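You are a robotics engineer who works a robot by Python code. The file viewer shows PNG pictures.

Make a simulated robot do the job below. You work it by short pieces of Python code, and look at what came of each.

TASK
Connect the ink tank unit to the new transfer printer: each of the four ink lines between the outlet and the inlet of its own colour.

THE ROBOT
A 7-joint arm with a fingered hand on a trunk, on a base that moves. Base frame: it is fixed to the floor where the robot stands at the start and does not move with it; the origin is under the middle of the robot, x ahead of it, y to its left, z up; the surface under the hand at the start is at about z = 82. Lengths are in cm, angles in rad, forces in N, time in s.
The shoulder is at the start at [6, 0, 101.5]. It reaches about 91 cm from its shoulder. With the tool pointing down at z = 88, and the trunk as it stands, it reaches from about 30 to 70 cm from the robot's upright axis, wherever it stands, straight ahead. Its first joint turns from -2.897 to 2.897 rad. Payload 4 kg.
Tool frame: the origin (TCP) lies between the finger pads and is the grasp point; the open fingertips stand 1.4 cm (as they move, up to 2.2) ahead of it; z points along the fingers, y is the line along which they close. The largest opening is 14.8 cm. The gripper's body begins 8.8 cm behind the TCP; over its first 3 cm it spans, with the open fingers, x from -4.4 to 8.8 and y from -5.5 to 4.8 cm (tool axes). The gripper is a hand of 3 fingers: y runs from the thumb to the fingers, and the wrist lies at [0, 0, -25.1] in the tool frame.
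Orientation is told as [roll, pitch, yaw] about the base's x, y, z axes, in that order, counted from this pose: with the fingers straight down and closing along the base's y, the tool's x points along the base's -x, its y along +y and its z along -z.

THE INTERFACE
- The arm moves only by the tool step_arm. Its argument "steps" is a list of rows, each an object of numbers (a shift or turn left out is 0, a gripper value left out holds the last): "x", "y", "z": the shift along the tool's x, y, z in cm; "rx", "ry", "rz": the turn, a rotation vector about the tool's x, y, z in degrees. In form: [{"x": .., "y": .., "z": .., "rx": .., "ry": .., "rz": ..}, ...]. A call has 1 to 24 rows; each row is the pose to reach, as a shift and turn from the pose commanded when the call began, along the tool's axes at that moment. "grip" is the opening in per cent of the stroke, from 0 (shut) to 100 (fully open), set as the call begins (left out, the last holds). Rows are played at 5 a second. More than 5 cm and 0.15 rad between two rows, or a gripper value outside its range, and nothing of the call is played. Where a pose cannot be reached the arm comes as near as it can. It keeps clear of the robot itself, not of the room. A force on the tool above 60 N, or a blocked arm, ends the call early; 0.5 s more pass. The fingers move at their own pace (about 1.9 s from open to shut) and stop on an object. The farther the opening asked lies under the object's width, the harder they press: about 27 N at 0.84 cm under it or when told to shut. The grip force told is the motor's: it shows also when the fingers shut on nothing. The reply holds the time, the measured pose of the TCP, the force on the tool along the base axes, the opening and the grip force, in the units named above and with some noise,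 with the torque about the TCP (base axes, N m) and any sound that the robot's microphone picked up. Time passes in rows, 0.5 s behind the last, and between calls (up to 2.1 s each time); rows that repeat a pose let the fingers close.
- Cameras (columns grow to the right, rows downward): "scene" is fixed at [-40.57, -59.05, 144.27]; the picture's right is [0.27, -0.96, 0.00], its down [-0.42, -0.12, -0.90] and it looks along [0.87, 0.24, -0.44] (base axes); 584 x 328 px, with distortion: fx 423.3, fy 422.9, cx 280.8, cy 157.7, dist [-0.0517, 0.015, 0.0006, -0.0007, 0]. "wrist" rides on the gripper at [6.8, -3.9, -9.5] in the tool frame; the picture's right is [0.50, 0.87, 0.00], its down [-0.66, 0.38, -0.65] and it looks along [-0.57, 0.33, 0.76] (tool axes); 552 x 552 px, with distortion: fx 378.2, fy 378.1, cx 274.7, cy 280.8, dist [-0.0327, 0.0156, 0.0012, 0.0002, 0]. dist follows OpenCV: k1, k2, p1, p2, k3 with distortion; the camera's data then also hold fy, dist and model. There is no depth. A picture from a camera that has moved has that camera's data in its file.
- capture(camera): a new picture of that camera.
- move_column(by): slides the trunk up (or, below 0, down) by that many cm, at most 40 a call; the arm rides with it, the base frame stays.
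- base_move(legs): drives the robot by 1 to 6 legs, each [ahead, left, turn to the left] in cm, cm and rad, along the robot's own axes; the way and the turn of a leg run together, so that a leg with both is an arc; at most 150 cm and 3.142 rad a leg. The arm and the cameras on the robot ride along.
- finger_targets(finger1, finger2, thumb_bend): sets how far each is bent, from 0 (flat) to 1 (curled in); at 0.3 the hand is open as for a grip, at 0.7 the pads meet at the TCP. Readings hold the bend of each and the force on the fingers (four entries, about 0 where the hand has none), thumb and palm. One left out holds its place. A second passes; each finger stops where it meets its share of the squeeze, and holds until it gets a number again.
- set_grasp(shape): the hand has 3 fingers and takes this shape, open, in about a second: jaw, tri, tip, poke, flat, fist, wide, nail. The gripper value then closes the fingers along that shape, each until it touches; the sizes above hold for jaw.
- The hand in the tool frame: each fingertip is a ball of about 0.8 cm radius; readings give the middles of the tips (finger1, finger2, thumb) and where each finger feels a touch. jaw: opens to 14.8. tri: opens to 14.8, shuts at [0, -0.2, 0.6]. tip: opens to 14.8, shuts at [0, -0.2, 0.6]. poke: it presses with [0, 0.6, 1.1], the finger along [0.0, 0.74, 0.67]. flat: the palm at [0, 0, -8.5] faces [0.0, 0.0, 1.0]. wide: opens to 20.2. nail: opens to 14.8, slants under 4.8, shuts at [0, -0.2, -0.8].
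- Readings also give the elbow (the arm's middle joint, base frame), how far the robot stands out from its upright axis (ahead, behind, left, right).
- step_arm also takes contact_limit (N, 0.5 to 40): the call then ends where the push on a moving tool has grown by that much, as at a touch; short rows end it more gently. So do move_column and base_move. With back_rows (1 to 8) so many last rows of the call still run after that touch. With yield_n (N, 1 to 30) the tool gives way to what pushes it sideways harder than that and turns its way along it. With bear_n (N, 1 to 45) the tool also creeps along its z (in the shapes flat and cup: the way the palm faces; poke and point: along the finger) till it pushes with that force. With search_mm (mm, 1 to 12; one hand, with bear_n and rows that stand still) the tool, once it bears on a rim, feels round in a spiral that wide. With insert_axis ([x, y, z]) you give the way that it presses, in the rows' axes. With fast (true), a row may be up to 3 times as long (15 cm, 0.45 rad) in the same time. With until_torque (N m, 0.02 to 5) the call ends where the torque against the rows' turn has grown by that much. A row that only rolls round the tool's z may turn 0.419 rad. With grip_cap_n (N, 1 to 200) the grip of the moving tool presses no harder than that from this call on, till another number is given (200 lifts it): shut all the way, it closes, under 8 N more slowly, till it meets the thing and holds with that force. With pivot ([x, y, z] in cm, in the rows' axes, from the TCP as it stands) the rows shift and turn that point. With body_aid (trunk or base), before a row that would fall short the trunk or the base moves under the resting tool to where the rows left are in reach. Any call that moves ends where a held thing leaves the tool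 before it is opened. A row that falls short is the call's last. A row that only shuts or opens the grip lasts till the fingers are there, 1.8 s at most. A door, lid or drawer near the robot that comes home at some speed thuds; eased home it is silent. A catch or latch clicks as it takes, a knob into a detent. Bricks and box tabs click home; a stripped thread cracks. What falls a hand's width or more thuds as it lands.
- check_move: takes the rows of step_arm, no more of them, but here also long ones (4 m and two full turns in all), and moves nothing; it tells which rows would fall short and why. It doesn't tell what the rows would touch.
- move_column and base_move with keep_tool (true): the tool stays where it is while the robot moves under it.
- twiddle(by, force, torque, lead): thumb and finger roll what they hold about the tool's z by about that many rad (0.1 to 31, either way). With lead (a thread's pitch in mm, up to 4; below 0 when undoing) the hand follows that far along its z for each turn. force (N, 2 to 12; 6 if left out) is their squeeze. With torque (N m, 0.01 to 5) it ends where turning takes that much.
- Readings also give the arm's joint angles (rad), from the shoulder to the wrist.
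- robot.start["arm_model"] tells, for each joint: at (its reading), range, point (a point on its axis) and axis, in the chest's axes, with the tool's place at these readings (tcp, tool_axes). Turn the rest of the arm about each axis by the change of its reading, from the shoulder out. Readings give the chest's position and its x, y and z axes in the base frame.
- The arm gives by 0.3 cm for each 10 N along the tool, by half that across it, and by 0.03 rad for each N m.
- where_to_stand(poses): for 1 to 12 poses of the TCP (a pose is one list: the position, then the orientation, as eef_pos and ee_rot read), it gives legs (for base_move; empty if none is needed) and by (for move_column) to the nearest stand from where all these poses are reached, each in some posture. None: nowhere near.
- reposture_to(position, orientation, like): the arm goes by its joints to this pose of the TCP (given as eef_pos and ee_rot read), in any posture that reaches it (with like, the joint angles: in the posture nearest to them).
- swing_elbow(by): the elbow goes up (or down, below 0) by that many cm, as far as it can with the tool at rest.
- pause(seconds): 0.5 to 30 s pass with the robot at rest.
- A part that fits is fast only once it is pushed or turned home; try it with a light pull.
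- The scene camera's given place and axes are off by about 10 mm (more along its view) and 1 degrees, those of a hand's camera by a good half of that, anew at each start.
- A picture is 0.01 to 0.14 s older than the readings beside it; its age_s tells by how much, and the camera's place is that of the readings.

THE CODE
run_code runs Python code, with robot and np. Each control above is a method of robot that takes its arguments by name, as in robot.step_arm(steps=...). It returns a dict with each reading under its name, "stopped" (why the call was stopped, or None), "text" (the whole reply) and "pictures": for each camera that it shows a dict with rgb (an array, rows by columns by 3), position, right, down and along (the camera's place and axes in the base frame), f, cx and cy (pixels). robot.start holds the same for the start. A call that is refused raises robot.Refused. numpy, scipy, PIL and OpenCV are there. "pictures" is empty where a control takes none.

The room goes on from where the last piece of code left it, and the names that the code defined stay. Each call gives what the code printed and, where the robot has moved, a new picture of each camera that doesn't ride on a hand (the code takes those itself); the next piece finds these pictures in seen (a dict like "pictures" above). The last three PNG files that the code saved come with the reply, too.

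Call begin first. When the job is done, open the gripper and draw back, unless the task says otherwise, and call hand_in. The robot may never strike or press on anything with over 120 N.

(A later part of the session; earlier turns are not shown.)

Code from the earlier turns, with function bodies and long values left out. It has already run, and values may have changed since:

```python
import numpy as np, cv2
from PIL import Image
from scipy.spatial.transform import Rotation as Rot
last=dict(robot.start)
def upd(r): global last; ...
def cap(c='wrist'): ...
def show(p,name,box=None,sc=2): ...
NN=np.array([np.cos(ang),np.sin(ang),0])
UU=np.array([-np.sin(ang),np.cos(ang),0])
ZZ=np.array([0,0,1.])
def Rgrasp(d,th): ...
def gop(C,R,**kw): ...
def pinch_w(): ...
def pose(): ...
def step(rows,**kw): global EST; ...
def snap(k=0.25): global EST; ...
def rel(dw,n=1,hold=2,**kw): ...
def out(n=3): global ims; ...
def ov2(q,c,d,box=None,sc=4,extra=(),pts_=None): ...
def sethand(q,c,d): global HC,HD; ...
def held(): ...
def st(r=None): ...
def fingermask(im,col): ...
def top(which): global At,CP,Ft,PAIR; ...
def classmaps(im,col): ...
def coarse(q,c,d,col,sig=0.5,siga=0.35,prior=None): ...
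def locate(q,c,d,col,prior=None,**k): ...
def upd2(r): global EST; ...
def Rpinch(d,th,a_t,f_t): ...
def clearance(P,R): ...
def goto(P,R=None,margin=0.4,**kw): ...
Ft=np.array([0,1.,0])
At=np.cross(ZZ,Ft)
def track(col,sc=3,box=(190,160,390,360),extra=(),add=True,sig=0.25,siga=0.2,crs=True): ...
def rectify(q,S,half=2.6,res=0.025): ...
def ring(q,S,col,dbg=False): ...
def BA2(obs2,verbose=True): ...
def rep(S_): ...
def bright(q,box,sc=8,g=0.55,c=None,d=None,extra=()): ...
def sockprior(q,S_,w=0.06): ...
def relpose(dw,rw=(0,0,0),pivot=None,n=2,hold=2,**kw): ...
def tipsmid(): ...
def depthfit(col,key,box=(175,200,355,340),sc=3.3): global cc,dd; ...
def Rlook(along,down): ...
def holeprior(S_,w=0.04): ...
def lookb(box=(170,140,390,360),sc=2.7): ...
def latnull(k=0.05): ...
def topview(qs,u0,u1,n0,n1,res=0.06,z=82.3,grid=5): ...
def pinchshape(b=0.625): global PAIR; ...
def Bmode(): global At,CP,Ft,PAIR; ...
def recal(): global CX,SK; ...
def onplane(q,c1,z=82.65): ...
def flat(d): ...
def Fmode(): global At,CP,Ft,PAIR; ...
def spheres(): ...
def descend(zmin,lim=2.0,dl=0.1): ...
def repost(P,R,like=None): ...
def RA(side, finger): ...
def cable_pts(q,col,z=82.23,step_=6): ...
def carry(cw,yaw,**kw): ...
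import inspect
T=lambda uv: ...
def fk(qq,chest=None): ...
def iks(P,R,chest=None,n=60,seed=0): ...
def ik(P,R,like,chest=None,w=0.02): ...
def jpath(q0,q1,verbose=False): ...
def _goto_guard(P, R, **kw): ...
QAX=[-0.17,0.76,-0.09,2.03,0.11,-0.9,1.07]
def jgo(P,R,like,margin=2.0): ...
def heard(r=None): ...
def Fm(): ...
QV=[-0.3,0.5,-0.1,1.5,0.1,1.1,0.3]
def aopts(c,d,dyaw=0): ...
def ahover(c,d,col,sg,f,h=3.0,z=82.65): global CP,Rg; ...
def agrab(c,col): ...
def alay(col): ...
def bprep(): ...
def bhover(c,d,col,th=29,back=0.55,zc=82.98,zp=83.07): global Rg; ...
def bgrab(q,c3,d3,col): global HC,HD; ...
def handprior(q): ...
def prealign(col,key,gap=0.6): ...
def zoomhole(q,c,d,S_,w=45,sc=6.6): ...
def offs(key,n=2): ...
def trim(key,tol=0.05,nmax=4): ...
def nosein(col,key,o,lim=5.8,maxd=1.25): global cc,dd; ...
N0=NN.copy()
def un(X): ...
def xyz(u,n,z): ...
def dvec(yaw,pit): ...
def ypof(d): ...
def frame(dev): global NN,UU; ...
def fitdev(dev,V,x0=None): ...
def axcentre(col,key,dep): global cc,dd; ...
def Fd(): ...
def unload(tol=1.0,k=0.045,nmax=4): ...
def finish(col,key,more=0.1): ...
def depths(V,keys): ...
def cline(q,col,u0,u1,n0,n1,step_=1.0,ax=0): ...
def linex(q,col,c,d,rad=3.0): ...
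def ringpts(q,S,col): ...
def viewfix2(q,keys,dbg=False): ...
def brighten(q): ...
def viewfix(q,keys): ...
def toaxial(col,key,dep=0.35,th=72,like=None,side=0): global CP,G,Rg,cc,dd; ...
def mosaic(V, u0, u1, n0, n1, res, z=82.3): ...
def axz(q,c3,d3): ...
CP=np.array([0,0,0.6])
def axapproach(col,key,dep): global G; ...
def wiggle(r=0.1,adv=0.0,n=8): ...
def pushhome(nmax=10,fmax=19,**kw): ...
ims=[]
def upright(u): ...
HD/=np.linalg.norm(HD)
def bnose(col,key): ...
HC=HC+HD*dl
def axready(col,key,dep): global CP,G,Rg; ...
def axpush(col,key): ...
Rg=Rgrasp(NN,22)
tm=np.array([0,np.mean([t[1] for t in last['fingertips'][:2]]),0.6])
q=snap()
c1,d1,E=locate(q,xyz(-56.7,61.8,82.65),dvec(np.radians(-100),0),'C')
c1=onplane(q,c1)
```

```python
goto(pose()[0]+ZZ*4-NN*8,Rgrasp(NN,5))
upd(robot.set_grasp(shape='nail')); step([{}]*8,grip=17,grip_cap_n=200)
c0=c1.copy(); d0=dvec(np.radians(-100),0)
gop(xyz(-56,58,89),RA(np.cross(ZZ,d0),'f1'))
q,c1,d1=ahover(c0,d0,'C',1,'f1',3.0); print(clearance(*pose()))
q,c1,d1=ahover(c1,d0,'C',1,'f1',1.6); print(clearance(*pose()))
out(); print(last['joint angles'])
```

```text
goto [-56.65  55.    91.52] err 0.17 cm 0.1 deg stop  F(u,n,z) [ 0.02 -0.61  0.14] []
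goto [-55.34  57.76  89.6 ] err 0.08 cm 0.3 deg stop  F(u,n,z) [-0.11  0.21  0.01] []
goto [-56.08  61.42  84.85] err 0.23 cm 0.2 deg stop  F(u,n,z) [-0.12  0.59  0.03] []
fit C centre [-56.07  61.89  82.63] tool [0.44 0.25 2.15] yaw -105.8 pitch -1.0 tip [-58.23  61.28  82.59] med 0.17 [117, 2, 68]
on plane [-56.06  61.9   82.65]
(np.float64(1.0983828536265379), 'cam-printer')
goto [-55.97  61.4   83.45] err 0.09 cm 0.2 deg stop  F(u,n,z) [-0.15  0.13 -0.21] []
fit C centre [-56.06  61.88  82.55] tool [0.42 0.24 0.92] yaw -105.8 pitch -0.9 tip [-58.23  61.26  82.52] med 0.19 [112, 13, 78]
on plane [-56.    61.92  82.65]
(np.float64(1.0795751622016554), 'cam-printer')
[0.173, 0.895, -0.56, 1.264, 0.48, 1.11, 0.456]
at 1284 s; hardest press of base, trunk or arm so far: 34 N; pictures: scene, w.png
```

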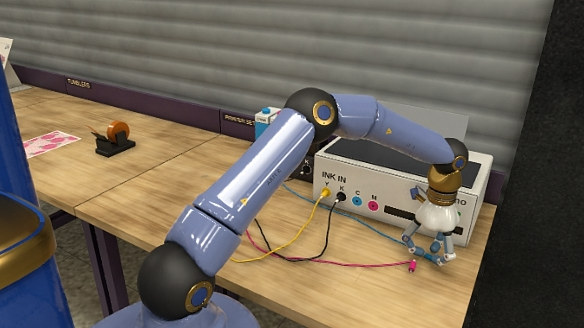

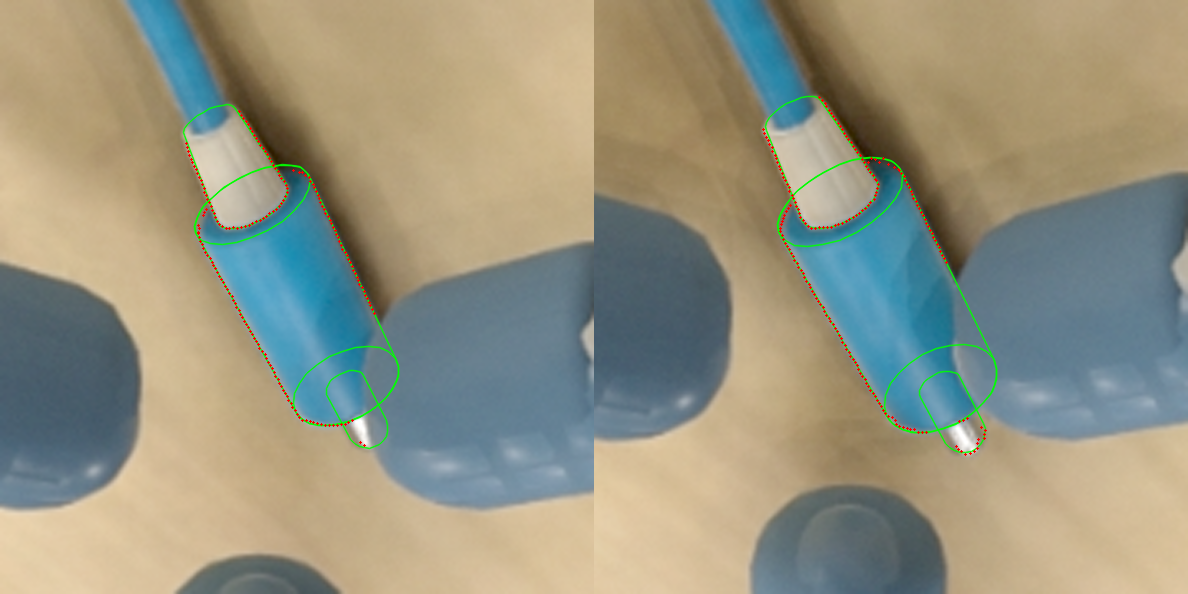

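```python
agrab(c1+0.0*d1,'C')
q=snap(); c,d,E=locate(q,pinch_w(),d1,'C'); sethand(q,c,d); ims.append(ov2(brighten(q),c,d,(170,140,390,360),3.4,pts_=E)[:740,:740])
carry(xyz(-54,58,89),np.radians(-106))
carry(xyz(-50,49,90),np.radians(-120)); st()
carry(xyz(-45,42,88),np.radians(-115)); st()
carry(xyz(-43.5,42,86),np.radians(-65))
carry(xyz(-45,46.5,85.5),np.radians(-22))
carry(xyz(-46.5,51.5,85),np.radians(-8)); st()
q=snap(); c,d,E=locate(q,*held(),'C'); sethand(q,c,d)
ims.append(topview([q],-54,-36,44,62,res=0.024,z=82.23,grid=1)[:740,:740]); out()
print(cline(q,'M',-52,-38,46,59))
show(cap('scene'),'sc.png',(180,150,480,328),4)
```

```text
goto [-55.91  61.43  82.6 ] err 0.08 cm 0.2 deg stop  F(u,n,z) [-0.39  0.06 -0.11] []
touch True [-56.19  61.81  82.68]
t 1289.5 pinch [-56.1   62.01  82.7 ] F [-0.21  0.23  2.45] op 1.66 gf 5.9 tips [[1.41, 0.76, -0.87], [-1.26, 0.76, -0.95], [-0.01, -1.37, -0.93]] ff [8.2, 5.5, 0.0, 0.0, 1.4, 0.0] touch [[1.01, 0.47, -0.72], [-0.8, 0.8, -0.87], [0.3, -1.26, -0.92]] stop  []
t 1290.4 pinch [-56.1   62.    84.24] F [ 0.06  0.37 -0.25] op 1.64 gf 5.3 tips [[1.41, 0.65, -0.9], [-1.33, 0.61, -0.87], [-0.01, -1.37, -0.93]] ff [4.4, 3.4, 0.1, 0.0, 1.7, 0.1] touch [[0.94, 0.38, -0.9], [-0.71, 0.77, -0.91], [0.36, -1.11, -0.8]] stop  []
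fit C centre [-55.78  61.83  84.12] tool [ 0.44 -0.11 -0.73] yaw -100.8 pitch -0.5 tip [-57.99  61.41  84.1 ] med 0.22 [84, 18, 66]
goto [-54.22  57.6   88.27] err 0.31 cm 0.4 deg stop  F(u,n,z) [ 0.4  -0.26  0.07] []
goto [-50.11  48.56  89.27] err 0.34 cm 0.4 deg stop  F(u,n,z) [-0.02 -0.55 -0.48] []
t 1292.5 pinch [-50.45  49.07  89.94] F [-0.02 -0.55 -0.48] op 1.63 gf 6.1 tips [[1.41, 0.65, -0.9], [-1.33, 0.61, -0.87], [-0.01, -1.37, -0.93]] ff [4.7, 3.3, 0.1, 0.1, 1.7, 0.0] touch [[0.83, 0.25, -0.9], [-0.7, 0.81, -0.92], [0.42, -1.14, -0.89]] stop  []
goto [-45.15  41.57  87.27] err 0.23 cm 0.3 deg stop  F(u,n,z) [-0.36 -0.39  0.13] []
t 1293.6 pinch [-45.27  41.99  88.14] F [-0.36 -0.39  0.13] op 1.59 gf 5.6 tips [[1.41, 0.65, -0.9], [-1.29, 0.68, -1.03], [-0.01, -1.37, -0.93]] ff [4.7, 3.4, 0.0, 0.0, 1.5, 0.1] touch [[0.92, 0.29, -0.86], [-0.75, 0.78, -0.86], [0.35, -1.06, -0.89]] stop  []
goto [-43.93  41.84  85.27] err 0.06 cm 0.1 deg stop  F(u,n,z) [-0.25 -0.05 -0.22] []
goto [-45.43  46.67  84.77] err 0.08 cm 0.4 deg stop  F(u,n,z) [-0.25  0.37 -0.28] []
goto [-46.87  51.77  84.27] err 0.11 cm 0.2 deg stop  F(u,n,z) [-0.25  0.47  0.01] []
t 1303.2 pinch [-46.37  51.85  85.08] F [-0.25  0.47  0.01] op 1.55 gf 6.1 tips [[1.48, 0.62, -0.87], [-1.2, 0.6, -0.92], [0.01, -1.38, -1.01]] ff [4.6, 3.3, 0.0, 0.0, 2.5, 0.0] touch [[1.0, 0.18, -0.72], [-0.67, 0.6, -0.93], [0.48, -1.02, -0.56]] stop  []
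fit C centre [-46.46  51.43  84.75] tool [ 0.48 -0.21 -0.47] yaw -17.5 pitch 9.0 tip [-47.13  53.55  85.11] med 0.25 [67, 13, 89]
[[-45.28  51.96]
 [-44.58  51.51]
 [-43.58  51.06]
 [-42.39  50.44]
 [-41.54  49.94]
 [-40.5   49.35]
 [-39.43  48.97]]
at 1303 s; hardest press of base, trunk or arm so far: 34 N; pictures: scene, w.png, sc.png
```

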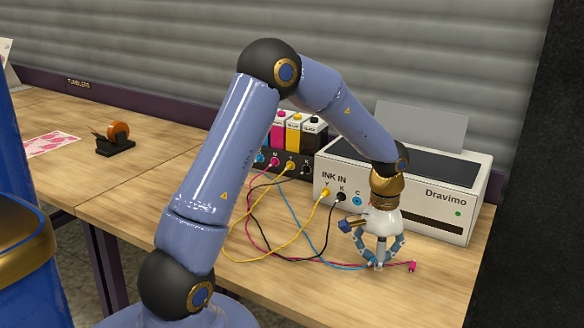

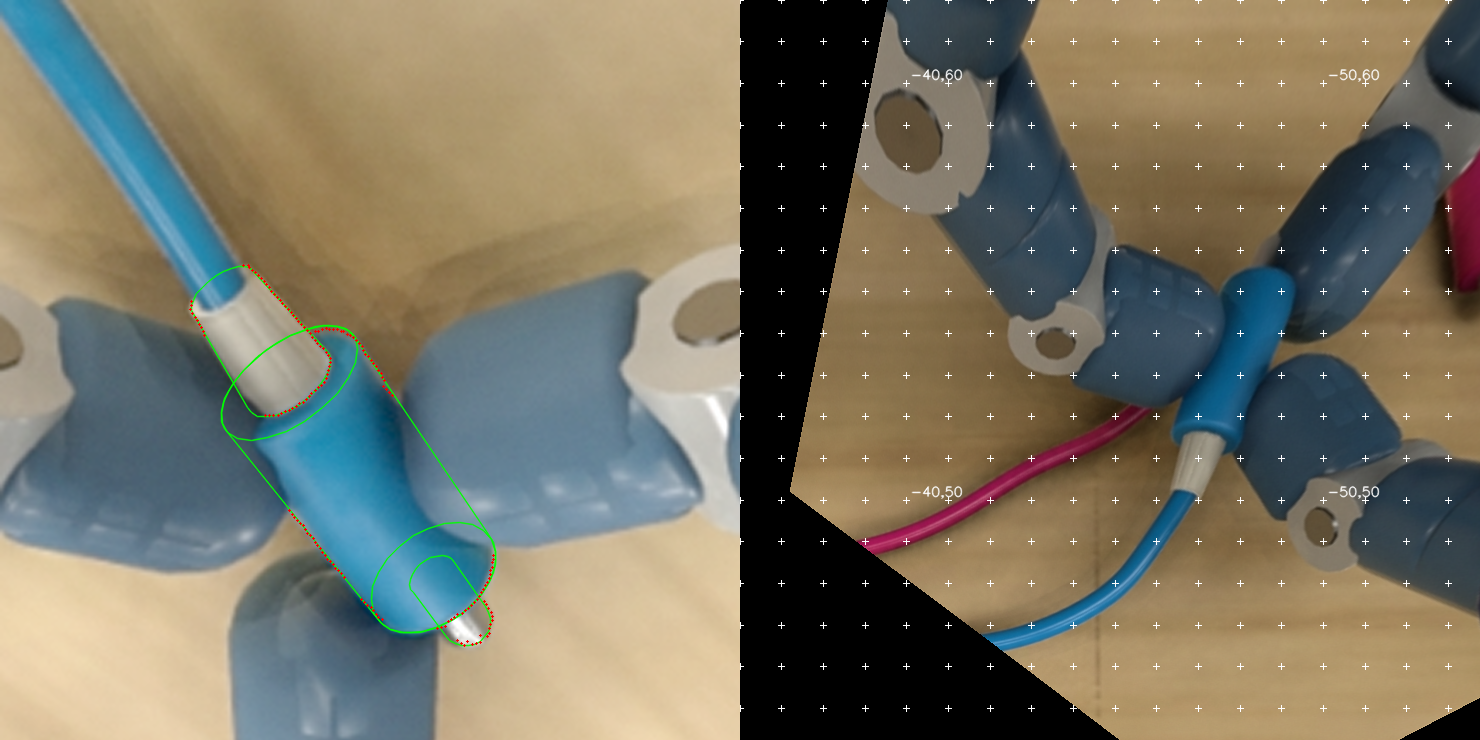

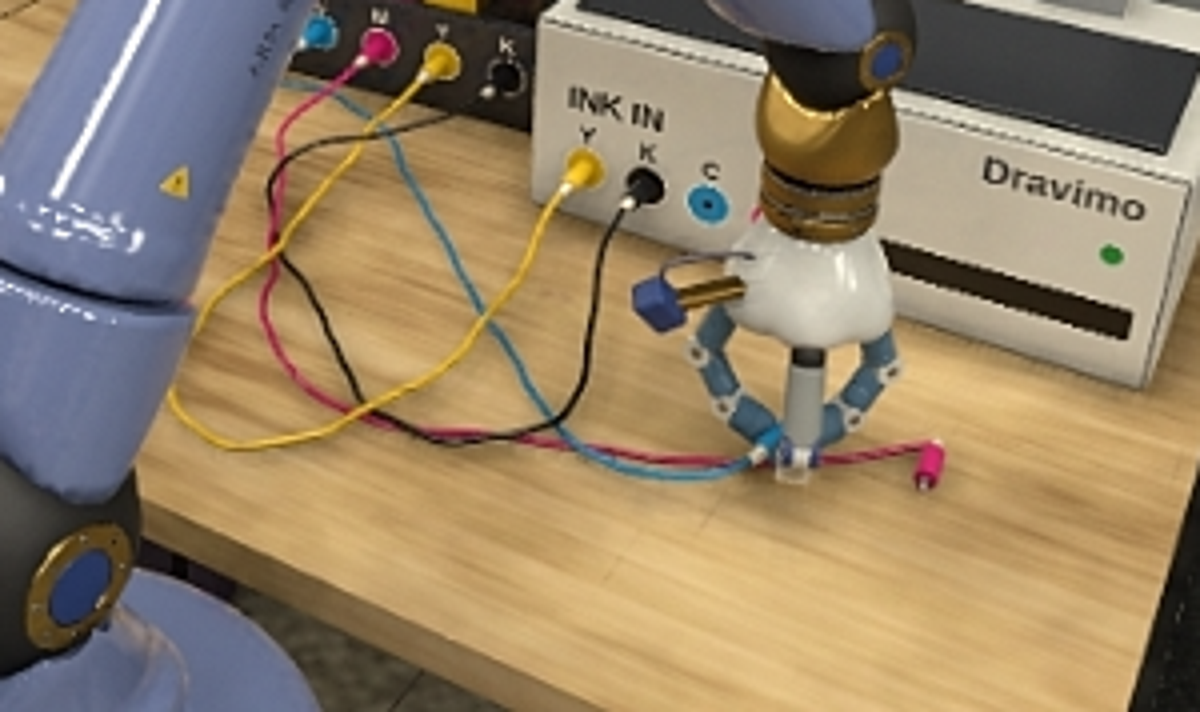

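```python
carry(xyz(-44.6,51.5,84.2),np.radians(12))
q=snap(); c,d,E=locate(q,*held(),'C'); sethand(q,c,d); ims.append(topview([q],-52,-36,43,59,res=0.022,z=82.23,grid=1)[:726,:726])
pl=cline(q,'M',-50,-39,46,57); print(pl)
out()
```

```text
goto [-44.74  52.01  83.73] err 0.10 cm 0.2 deg stop  F(u,n,z) [-0.16  0.33  0.19] []
fit C centre [-44.6   51.45  84.27] tool [ 0.53 -0.23 -0.52] yaw 10.9 pitch 8.2 tip [-44.18  53.63  84.59] med 0.26 [62, 12, 89]
[[-49.47  55.28]
 [-48.59  54.62]
 [-43.58  51.18]
 [-42.41  50.58]
 [-41.47  50.  ]
 [-40.51  49.49]
 [-39.53  49.13]]
at 1305 s; hardest press of base, trunk or arm so far: 34 N; pictures: scene, w.png
```

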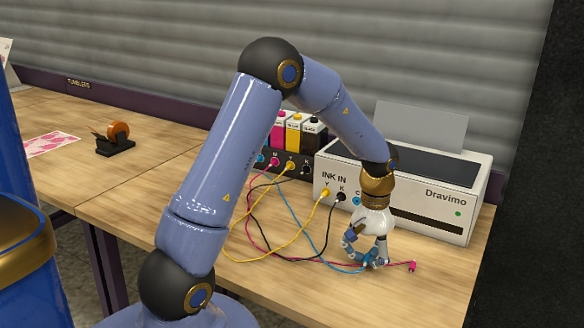

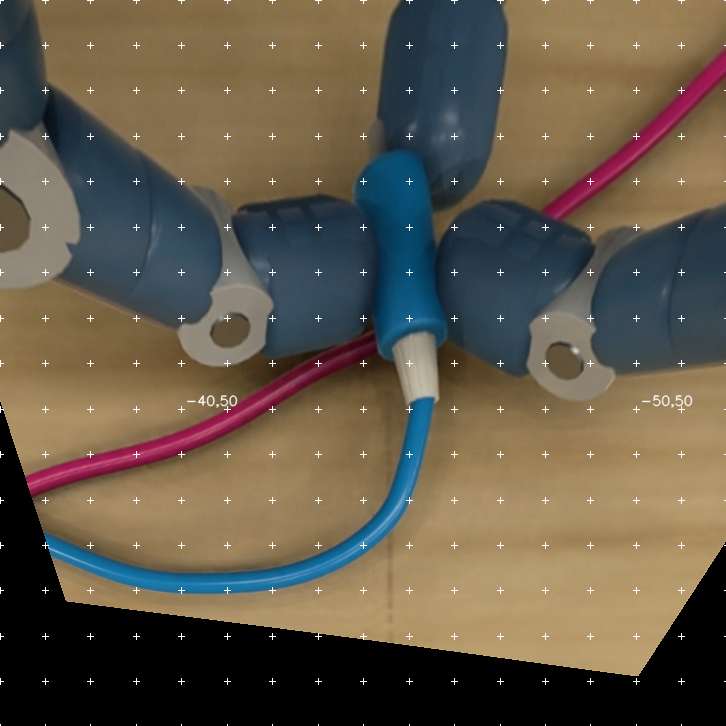

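```python
rel(NN*0.45)
q,c1,d1=alay('C'); x=linex(q,'M',c1,d1); out()
```

```text
touch True [-44.2   52.25  83.13] [-44.53  51.88  82.85]
fit C centre [-45.57  51.16  82.48] tool [ 0.47 -1.41  1.8 ] yaw -42.0 pitch 1.1 tip [-47.07  52.84  82.52] med 0.19 [138, 1, 77]
on plane [-45.48  50.86  82.98]
line: ahead of centre 2.62, slope -2.65, n=42 left 42
at 1313 s; hardest press of base, trunk or arm so far: 34 N; pictures: scene, w.png
```

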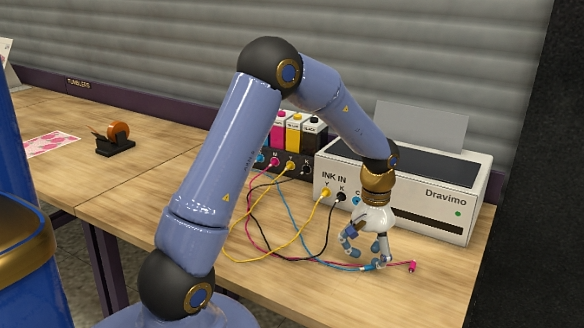

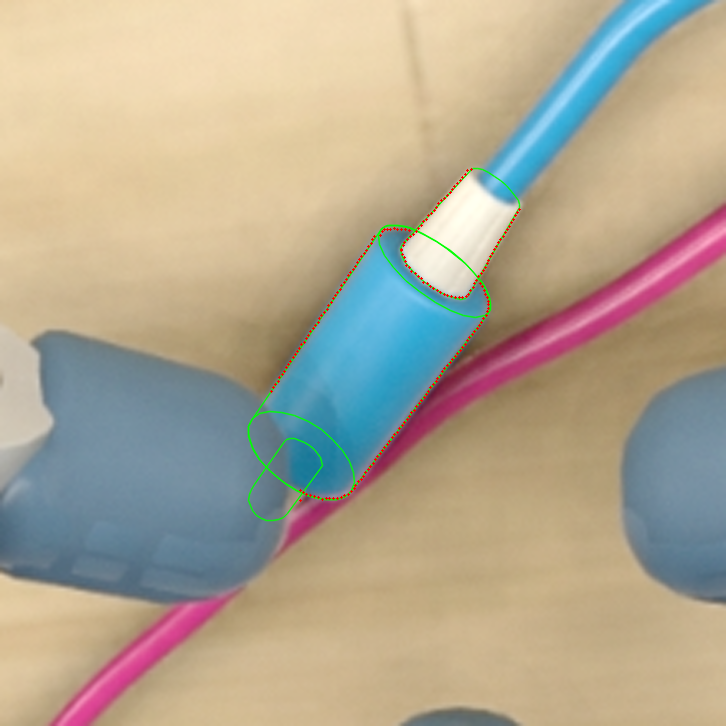

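```python
c1=onplane(q,c1,82.65); d1=flat(d1); step([{}]*4,grip=17,grip_cap_n=200)
q,c1,d1=ahover(c1,d1,'C',1,'f1',2.2)
s_=np.cross(ZZ,d1)
gop(np.array([*(c1+0.15*s_)[:2],83.42]),Rg,contact_limit=2)
r=rel(-s_*3.2,n=10,hold=1,contact_limit=3); st()
rel(s_*0.3); rel(ZZ*1.0)
q=snap(); c1,d1,E=locate(q,c1-s_*2.6,d1,'C'); c1=onplane(q,c1); d1=flat(d1); ims.append(ov2(brighten(q),c1,d1,(130,100,430,400),1.98)[:594,:594])
out()
```

```text
goto [-45.91  50.73  84.05] err 0.25 cm 0.3 deg stop  F(u,n,z) [ 0.18 -0.55  0.43] []
fit C centre [-45.53  51.02  82.51] tool [0.47 0.23 1.57] yaw -41.7 pitch 0.0 tip [-47.02  52.7   82.52] med 0.22 [120, 2, 74]
on plane [-45.44  50.98  82.65]
goto [-45.7   50.75  82.62] err 0.13 cm 0.4 deg stop  F(u,n,z) [ 0.29 -0.12 -0.31] []
t 1322.4 pinch [-47.71  48.94  83.42] F [ 0.02 -0.63 -0.1 ] op 2.47 gf 0.1 tips [[1.76, 0.99, -0.82], [-1.68, 0.97, -0.85], [0.05, -2.14, -0.81]] ff [0.0, 0.1, 0.0, 0.0, 0.0, 0.0] touch None stop  []
fit C centre [-47.05  48.83  82.68] tool [ 0.83 -0.11  0.86] yaw -62.2 pitch -0.0 tip [-49.04  49.88  82.68] med 0.22 [146, 15, 83]
at 1324 s; hardest press of base, trunk or arm so far: 34 N; pictures: scene, w.png
```

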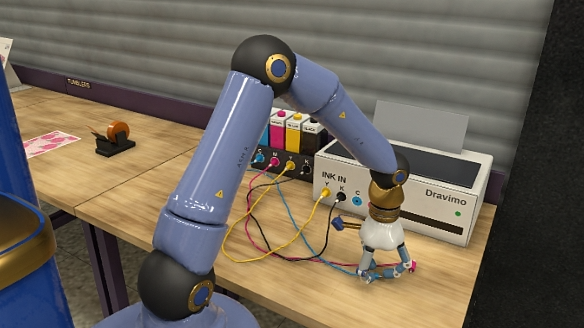

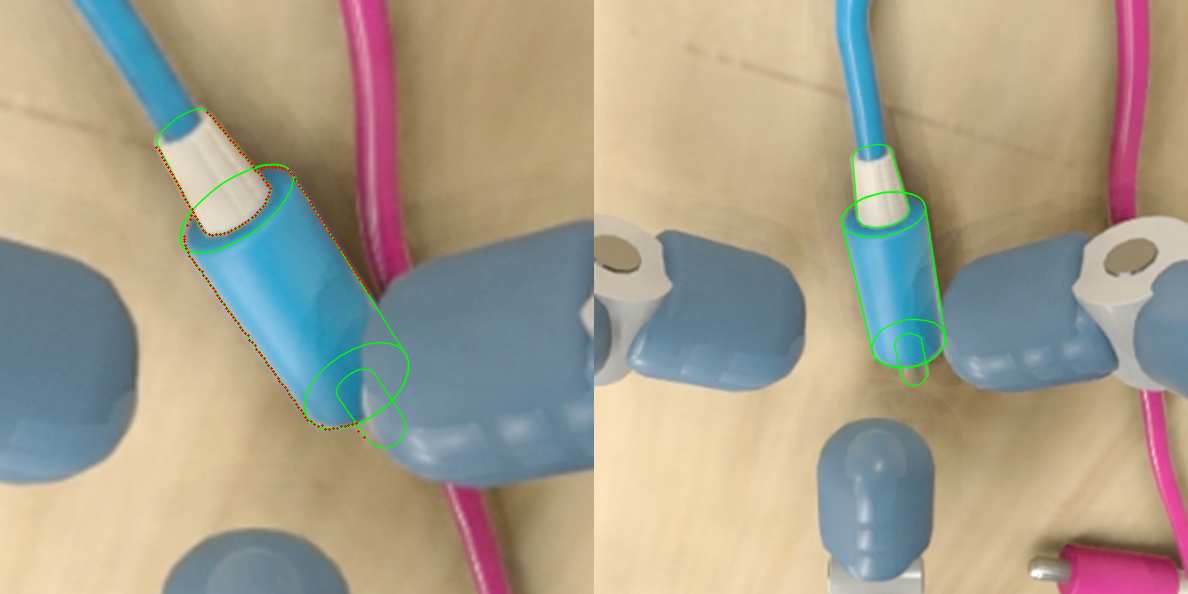

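```python
q,c1,d1=ahover(c1,d1,'C',1,'f1',1.6); ims.clear()
agrab(c1,'C')
q=snap(); c,d,E=locate(q,pinch_w(),d1,'C'); sethand(q,c,d)
carry(xyz(-50,49,88),np.radians(-85))
carry(xyz(-53,55,90),np.radians(-95)); st()
carry(xyz(-52,59,88),np.radians(-105))
carry(xyz(-49,57,86),np.radians(-135))
carry(xyz(-47.3,54.5,85),np.radians(-130)); st()
q=snap(); c,d,E=locate(q,*held(),'C'); sethand(q,c,d)
ims.append(topview([q],-56,-36,45,65,res=0.024,z=82.23,grid=1)); out()
print(cline(q,'M',-52,-38,46,59))
show(cap('scene'),'sc.png',(180,150,480,328),4)
```

```text
goto [-47.31  48.4   83.45] err 0.11 cm 0.3 deg stop  F(u,n,z) [0.35 0.22 0.28] []
fit C centre [-47.08  48.74  82.51] tool [0.39 0.16 0.94] yaw -62.3 pitch 0.1 tip [-49.07  49.79  82.51] med 0.23 [129, 15, 78]
on plane [-46.97  48.74  82.65]
goto [-47.2  48.3  82.6] err 0.12 cm 0.4 deg stop  F(u,n,z) [-0.19  0.28 -0.09] []
touch True [-46.99  48.84  82.82]
t 1331.1 pinch [-46.94  48.75  82.75] F [0.2  0.06 3.16] op 1.52 gf 6.5 tips [[1.41, 0.87, -0.91], [-1.29, 0.65, -0.9], [0.01, -1.48, -0.92]] ff [9.6, 2.7, 0.0, 0.1, 5.5, 0.0] touch [[1.06, 0.65, -0.77], [-0.65, 0.84, -0.9], [0.3, -0.98, -0.82]] stop  []
t 1332.0 pinch [-46.91  48.78  84.33] F [ 0.02 -0.15  0.17] op 1.49 gf 6.2 tips [[1.47, 0.89, -0.82], [-1.11, 0.64, -0.89], [0.01, -1.48, -0.92]] ff [6.3, 2.0, 0.1, 0.0, 4.9, 0.1] touch [[0.87, 0.48, -0.76], [-0.73, 1.04, -0.82], [0.25, -0.99, -0.87]] stop  []
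fit C centre [-47.28  48.81  83.96] tool [ 0.13  0.5  -0.46] yaw -58.2 pitch 1.8 tip [-49.2   50.    84.04] med 0.22 [79, 20, 54]
goto [-49.63  48.64  87.54] err 0.03 cm 0.3 deg stop  F(u,n,z) [-0.3   0.11  0.12] []
goto [-52.58  54.71  89.54] err 0.18 cm 0.4 deg stop  F(u,n,z) [-0.12  0.58  0.37] []
t 1334.8 pinch [-52.66  55.11  90.34] F [-0.12  0.58  0.37] op 1.5 gf 5.6 tips [[1.3, 0.81, -0.88], [-1.11, 0.65, -0.86], [0.01, -1.48, -0.92]] ff [6.7, 1.8, 0.1, 0.0, 5.3, 0.0] touch [[0.87, 0.51, -0.89], [-0.6, 1.06, -0.96], [0.34, -1.04, -0.92]] stop  []
goto [-51.53  58.79  87.54] err 0.08 cm 0.4 deg stop  F(u,n,z) [-0.13  0.58 -0.1 ] []
goto [-48.49  57.05  85.54] err 0.25 cm 0.1 deg stop  F(u,n,z) [-0.35 -0.34 -0.62] []
goto [-46.78  54.5   84.54] err 0.38 cm 0.2 deg stop  F(u,n,z) [-0.26 -0.13 -0.51] []
t 1338.8 pinch [-47.28  55.13  85.13] F [-0.26 -0.13 -0.51] op 1.63 gf 3.9 tips [[1.37, 0.82, -0.88], [-1.11, 0.65, -0.86], [0.01, -1.48, -0.92]] ff [5.0, 1.5, 0.0, 0.0, 3.6, 0.0] touch [[0.88, 0.49, -0.88], [-0.72, 0.96, -0.89], [0.3, -1.04, -0.9]] stop  []
fit C centre [-47.45  54.74  84.87] tool [ 0.08  0.5  -0.5 ] yaw -131.3 pitch 0.5 tip [-49.14  53.25  84.89] med 0.22 [74, 17, 54]
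[[-51.8   57.17]
 [-47.75  54.25]]
at 1339 s; hardest press of base, trunk or arm so far: 34 N; pictures: scene, w.png, sc.png
```

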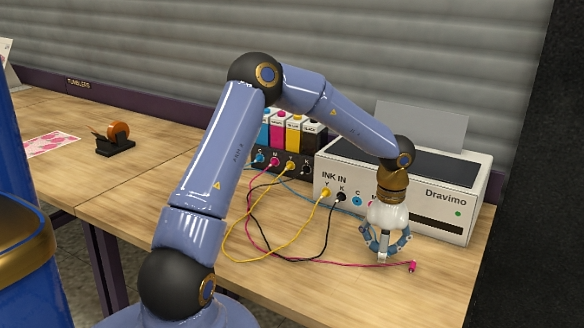

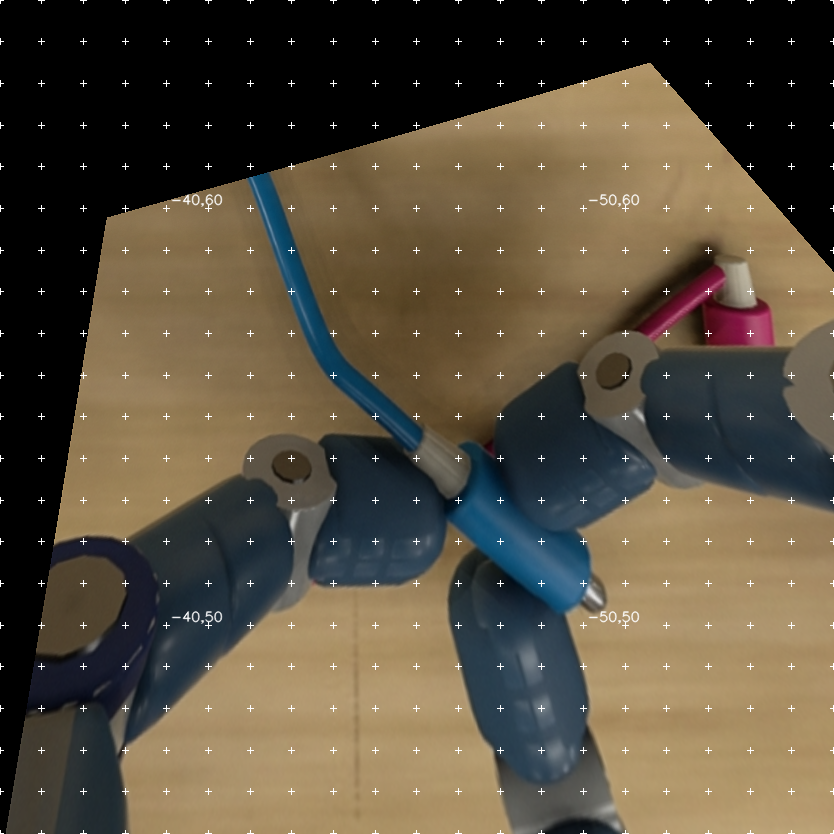

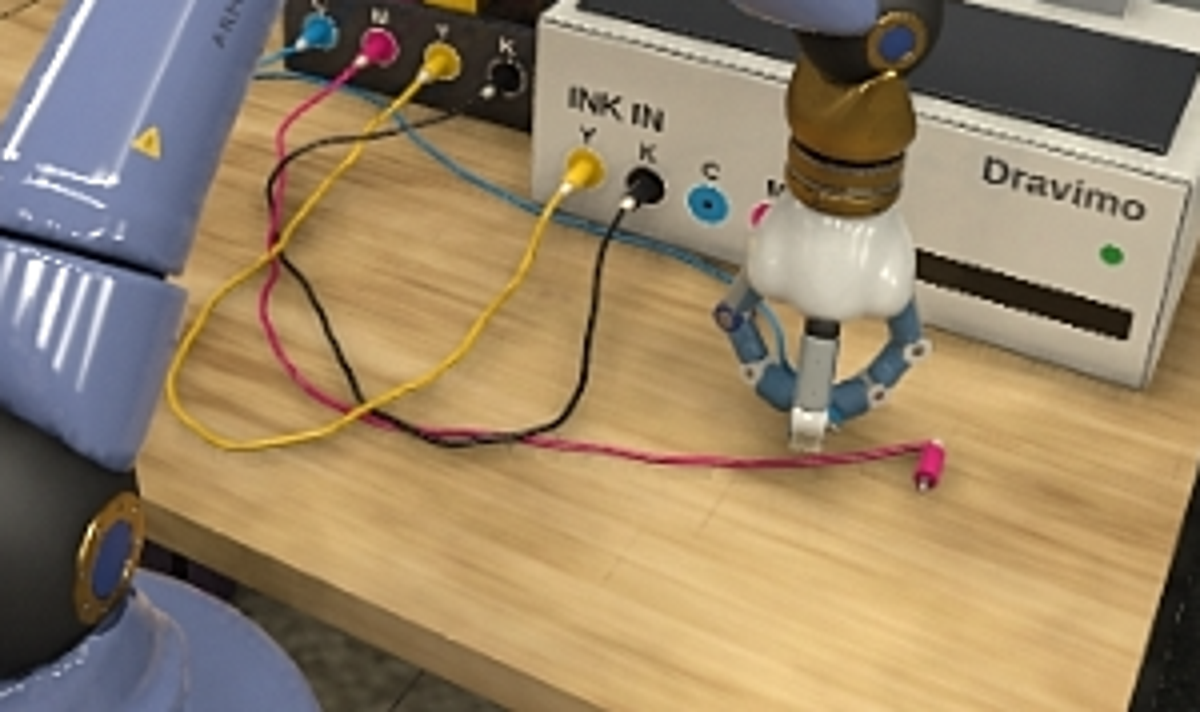

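```python
import inspect
ims.clear()
q=snap(); c,d=held(); print(un(c),np.degrees(ypof(d)),HC,HD); st()
ims.append(ov2(brighten(q),c,d,(100,100,450,450),2))
Image.fromarray(topview([q],-60,-35,45,70,res=0.04)).save('t.png')
out()
s=cap('scene'); Image.fromarray(s['rgb']).resize((1168,656),Image.LANCZOS).save('s.png')
print(cline(q,'M',-56,-38,46,60))
```

```text
[-47.45  54.74  84.91] [-131.31    0.55] [ 0.08  0.5  -0.5 ] [-0.46  0.89 -0.02]
t 1338.8 pinch [-47.3   55.15  85.21] F [-0.26 -0.13 -0.51] op 1.63 gf 3.9 tips [[1.37, 0.82, -0.88], [-1.11, 0.65, -0.86], [0.01, -1.48, -0.92]] ff [5.0, 1.5, 0.0, 0.0, 3.6, 0.0] touch [[0.88, 0.49, -0.88], [-0.72, 0.96, -0.89], [0.3, -1.04, -0.9]] stop  []
[[-53.18  57.72]
 [-52.3   57.62]
 [-51.87  57.27]
 [-47.77  54.23]]
at 1339 s; hardest press of base, trunk or arm so far: 34 N; pictures: t.png, w.png, s.png
```

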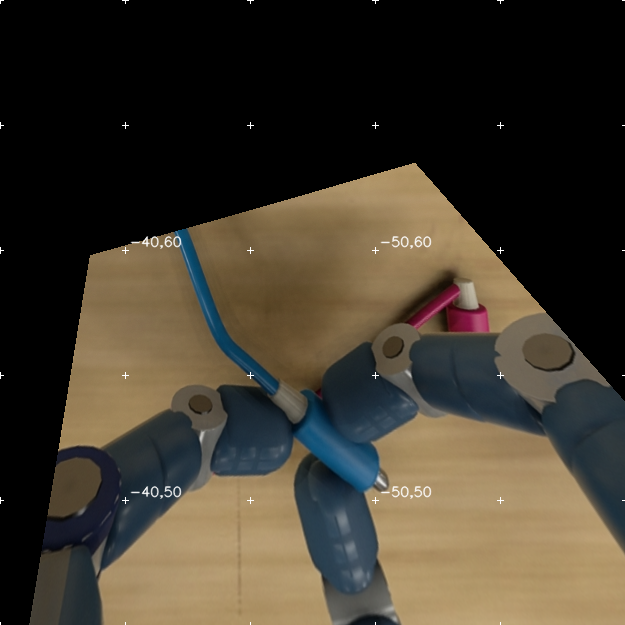

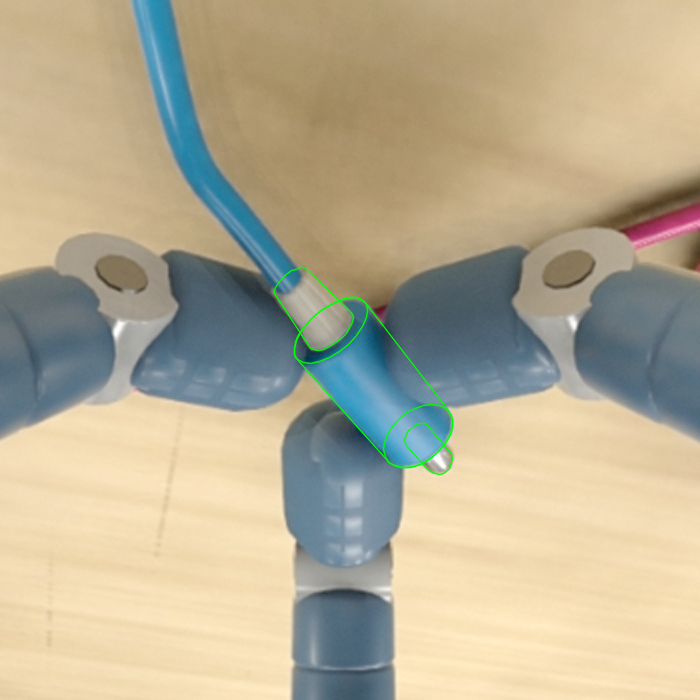

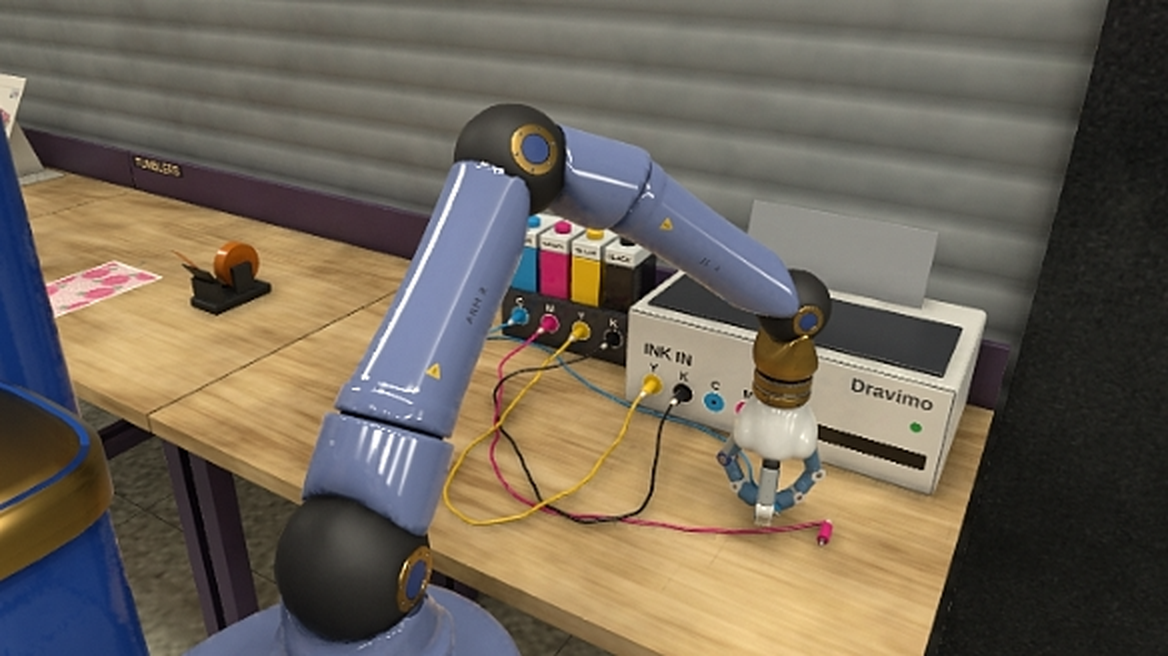

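```python
carry(xyz(-47.4,54.15,84.2),np.radians(-127))
q,c1,d1=alay('C'); print(un(c1),np.degrees(ypof(d1)))
try: linex(q,'M',c1,d1)
except Exception as e: print(e)
Image.fromarray(topview([q],-60,-35,45,70,res=0.04)).save('t.png')
out()
```

```text
goto [-46.89  54.16  83.71] err 0.08 cm 0.5 deg stop  F(u,n,z) [-0.33 -0.17 -0.26] []
touch True [-46.91  54.35  83.26] [-47.09  53.95  82.95]
fit C centre [-47.25  53.9   83.08] tool [0.08 0.62 1.22] yaw -122.8 pitch 2.3 tip [-49.14  52.69  83.16] med 0.23 [140, 18, 69]
on plane [-47.28  53.84  82.98]
[-47.25  53.9   83.08] [-122.76    2.26]
line: ahead of centre 0.15, slope 0.38, n=17 left 0
at 1347 s; hardest press of base, trunk or arm so far: 34 N; pictures: scene, t.png, w.png
```

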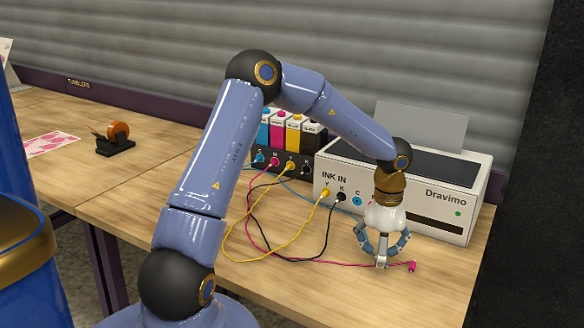

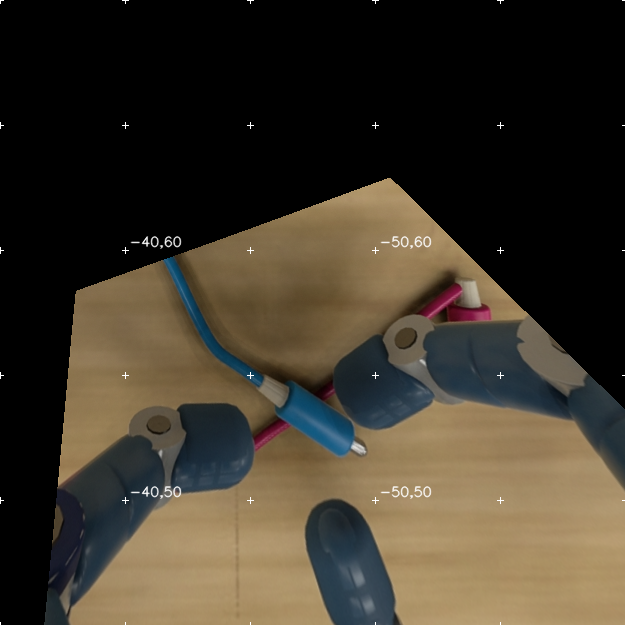

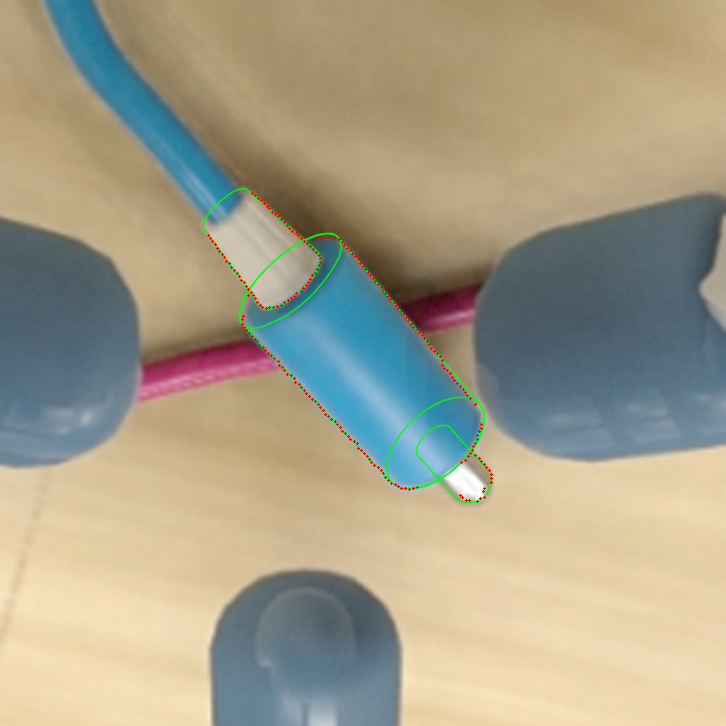

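```python
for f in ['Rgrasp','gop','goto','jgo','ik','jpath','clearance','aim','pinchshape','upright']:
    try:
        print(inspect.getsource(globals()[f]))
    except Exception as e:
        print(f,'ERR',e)
bprep(); print(last['joint angles'],un(np.array(last['elbow'])),QAX,QV)
print(robot.start['arm_model'])
```

```text
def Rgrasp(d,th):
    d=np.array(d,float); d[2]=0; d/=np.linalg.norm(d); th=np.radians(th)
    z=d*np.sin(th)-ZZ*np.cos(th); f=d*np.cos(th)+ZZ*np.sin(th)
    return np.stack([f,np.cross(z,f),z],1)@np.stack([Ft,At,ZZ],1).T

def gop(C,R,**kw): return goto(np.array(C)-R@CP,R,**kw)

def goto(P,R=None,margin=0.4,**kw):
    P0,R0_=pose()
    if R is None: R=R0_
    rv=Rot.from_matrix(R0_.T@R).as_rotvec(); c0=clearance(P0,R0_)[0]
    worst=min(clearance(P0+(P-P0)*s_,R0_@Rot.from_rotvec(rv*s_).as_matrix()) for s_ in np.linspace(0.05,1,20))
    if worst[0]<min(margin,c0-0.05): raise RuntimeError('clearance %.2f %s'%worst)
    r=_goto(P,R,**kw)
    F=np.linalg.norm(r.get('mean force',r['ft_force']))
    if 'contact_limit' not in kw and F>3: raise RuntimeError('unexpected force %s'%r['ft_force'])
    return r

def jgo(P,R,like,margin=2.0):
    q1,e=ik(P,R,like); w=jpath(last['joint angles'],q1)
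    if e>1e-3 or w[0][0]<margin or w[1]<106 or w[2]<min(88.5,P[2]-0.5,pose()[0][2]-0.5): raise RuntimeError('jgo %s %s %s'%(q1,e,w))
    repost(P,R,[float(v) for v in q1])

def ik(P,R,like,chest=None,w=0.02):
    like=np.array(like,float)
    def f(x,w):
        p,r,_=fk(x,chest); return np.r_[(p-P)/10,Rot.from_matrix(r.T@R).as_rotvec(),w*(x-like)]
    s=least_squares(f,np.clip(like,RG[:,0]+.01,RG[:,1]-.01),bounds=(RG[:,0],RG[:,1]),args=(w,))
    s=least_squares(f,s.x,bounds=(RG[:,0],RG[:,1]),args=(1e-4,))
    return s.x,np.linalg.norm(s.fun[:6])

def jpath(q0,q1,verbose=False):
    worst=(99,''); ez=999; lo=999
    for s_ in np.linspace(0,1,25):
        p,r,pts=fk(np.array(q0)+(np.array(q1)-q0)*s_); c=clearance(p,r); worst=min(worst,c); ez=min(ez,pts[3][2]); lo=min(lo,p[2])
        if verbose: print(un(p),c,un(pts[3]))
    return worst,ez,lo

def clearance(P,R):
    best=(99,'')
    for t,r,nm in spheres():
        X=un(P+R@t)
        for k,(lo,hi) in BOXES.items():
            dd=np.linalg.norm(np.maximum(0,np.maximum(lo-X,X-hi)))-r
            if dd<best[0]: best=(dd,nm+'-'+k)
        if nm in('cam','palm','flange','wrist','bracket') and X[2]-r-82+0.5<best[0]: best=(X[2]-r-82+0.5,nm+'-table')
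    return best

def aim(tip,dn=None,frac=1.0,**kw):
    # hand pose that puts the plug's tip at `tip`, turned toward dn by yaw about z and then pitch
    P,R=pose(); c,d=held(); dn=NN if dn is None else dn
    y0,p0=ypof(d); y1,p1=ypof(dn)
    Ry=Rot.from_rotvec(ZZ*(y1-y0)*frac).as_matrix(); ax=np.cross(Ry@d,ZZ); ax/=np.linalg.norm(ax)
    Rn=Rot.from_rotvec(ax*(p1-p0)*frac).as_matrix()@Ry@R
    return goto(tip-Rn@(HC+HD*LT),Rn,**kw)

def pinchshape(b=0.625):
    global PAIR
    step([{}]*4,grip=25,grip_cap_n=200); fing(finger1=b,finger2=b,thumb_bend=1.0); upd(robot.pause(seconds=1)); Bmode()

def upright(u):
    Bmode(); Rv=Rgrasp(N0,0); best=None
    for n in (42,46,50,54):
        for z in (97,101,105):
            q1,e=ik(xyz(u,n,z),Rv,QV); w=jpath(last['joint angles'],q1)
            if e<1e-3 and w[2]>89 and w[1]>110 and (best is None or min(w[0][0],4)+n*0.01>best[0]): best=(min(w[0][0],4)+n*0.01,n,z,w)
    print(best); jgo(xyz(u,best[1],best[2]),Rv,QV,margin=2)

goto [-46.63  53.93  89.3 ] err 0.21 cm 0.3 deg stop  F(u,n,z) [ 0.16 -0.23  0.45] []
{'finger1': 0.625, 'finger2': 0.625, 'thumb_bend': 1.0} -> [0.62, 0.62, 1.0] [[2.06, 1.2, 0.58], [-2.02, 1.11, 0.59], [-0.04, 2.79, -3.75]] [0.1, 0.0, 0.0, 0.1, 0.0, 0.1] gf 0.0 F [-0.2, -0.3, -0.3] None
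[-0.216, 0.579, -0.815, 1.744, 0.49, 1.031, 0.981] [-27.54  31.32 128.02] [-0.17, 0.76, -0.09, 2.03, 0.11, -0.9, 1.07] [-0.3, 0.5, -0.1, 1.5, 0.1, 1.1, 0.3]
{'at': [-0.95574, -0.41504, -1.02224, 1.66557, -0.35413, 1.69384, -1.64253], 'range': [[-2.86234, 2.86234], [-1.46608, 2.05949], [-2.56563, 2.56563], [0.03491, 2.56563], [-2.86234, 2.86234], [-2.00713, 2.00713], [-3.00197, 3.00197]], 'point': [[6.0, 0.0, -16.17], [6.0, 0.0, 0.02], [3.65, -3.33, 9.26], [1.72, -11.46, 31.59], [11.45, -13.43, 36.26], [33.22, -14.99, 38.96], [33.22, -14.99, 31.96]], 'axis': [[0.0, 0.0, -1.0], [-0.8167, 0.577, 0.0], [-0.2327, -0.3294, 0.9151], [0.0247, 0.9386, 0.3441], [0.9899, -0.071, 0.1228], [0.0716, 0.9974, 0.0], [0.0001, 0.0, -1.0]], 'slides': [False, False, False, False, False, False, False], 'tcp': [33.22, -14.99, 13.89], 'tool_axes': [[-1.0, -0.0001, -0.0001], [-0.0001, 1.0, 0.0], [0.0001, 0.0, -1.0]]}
at 1354 s; hardest press of base, trunk or arm so far: 34 N; pictures: scene
```

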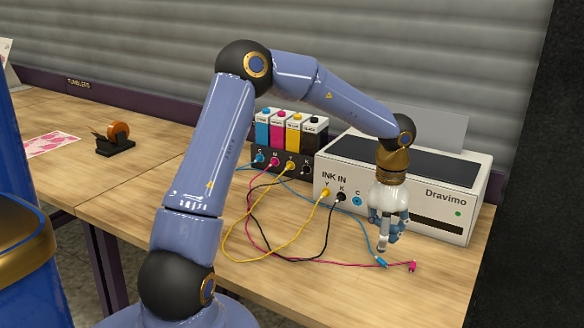

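```python
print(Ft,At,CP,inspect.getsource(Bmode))
qq=np.array(last['joint angles']); P,R=pose()
Rg=Rgrasp(d1,30); G=c1-0.55*flat(d1)
def chain(q0,poses,n=8):
    P0,R0_=fk(q0)[:2]; q=np.array(q0)
    for P1,R1 in poses:
        rv=Rot.from_matrix(R0_.T@R1).as_rotvec(); print('turn',np.degrees(np.linalg.norm(rv)))
        for s in np.linspace(0,1,n+1)[1:]:
            Pp,Rr=P0+(P1-P0)*s,R0_@Rot.from_rotvec(rv*s).as_matrix()
            q,e=ik(Pp,Rr,q); print(np.round(q,2),'%.3f'%e,np.round(un(fk(q)[2][3]),0),clearance(Pp,Rr))
        P0,R0_=P1,R1
    return q
R2=Rgrasp(dvec(np.radians(-60),0),30);R3=Rgrasp(N0,30)
chain(qq,[(G+ZZ*3.5-Rg@CP,Rg),(G-Rg@CP,Rg),(G+3*ZZ-Rg@CP,Rg),(xyz(-43,56,87)-R2@CP,R2),(xyz(-37,62,87)-R3@CP,R3)],4)
```

```text
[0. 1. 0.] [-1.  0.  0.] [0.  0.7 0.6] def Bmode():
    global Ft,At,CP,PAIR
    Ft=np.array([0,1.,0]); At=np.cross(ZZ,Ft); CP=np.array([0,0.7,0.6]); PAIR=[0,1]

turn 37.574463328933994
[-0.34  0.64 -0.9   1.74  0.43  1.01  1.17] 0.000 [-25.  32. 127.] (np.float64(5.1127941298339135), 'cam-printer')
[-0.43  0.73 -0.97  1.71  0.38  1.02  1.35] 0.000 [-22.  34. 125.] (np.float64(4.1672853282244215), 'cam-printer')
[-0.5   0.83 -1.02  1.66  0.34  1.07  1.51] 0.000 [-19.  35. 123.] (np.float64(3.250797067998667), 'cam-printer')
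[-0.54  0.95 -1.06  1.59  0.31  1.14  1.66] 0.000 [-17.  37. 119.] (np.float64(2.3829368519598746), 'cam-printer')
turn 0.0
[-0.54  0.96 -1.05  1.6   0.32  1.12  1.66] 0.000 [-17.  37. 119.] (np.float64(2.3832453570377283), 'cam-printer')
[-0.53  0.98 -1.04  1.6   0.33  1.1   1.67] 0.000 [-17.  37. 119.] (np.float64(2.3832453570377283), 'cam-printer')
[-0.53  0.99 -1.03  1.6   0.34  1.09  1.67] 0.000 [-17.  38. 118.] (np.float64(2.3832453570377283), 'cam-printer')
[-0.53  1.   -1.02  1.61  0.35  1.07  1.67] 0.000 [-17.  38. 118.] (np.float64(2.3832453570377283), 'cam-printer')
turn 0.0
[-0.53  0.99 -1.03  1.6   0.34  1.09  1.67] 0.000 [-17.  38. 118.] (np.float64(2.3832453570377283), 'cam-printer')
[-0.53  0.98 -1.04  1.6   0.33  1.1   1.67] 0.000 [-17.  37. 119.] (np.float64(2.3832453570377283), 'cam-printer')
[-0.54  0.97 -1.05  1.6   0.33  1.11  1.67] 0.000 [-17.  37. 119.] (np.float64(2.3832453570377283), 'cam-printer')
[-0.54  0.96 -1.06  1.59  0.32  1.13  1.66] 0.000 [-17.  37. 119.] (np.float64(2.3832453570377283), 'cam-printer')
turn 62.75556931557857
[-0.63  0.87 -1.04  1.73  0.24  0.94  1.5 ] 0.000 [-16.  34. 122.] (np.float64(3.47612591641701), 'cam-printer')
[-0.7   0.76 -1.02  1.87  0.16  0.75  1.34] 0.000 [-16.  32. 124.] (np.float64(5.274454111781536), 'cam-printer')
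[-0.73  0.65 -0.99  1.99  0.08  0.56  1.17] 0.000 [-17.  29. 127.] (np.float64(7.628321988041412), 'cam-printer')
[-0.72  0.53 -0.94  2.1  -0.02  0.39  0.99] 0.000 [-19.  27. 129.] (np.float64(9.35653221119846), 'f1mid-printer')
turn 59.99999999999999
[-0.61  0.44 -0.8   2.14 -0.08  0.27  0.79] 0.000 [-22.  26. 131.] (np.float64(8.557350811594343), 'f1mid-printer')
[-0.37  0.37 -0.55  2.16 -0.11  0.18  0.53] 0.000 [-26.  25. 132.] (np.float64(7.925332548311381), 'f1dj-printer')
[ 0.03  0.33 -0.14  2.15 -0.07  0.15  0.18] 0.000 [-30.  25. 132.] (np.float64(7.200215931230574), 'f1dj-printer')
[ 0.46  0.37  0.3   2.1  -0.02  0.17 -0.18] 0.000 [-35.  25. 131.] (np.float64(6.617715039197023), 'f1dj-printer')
at 1354 s; hardest press of base, trunk or arm so far: 34 N; pictures: none, as the robot has not moved
```

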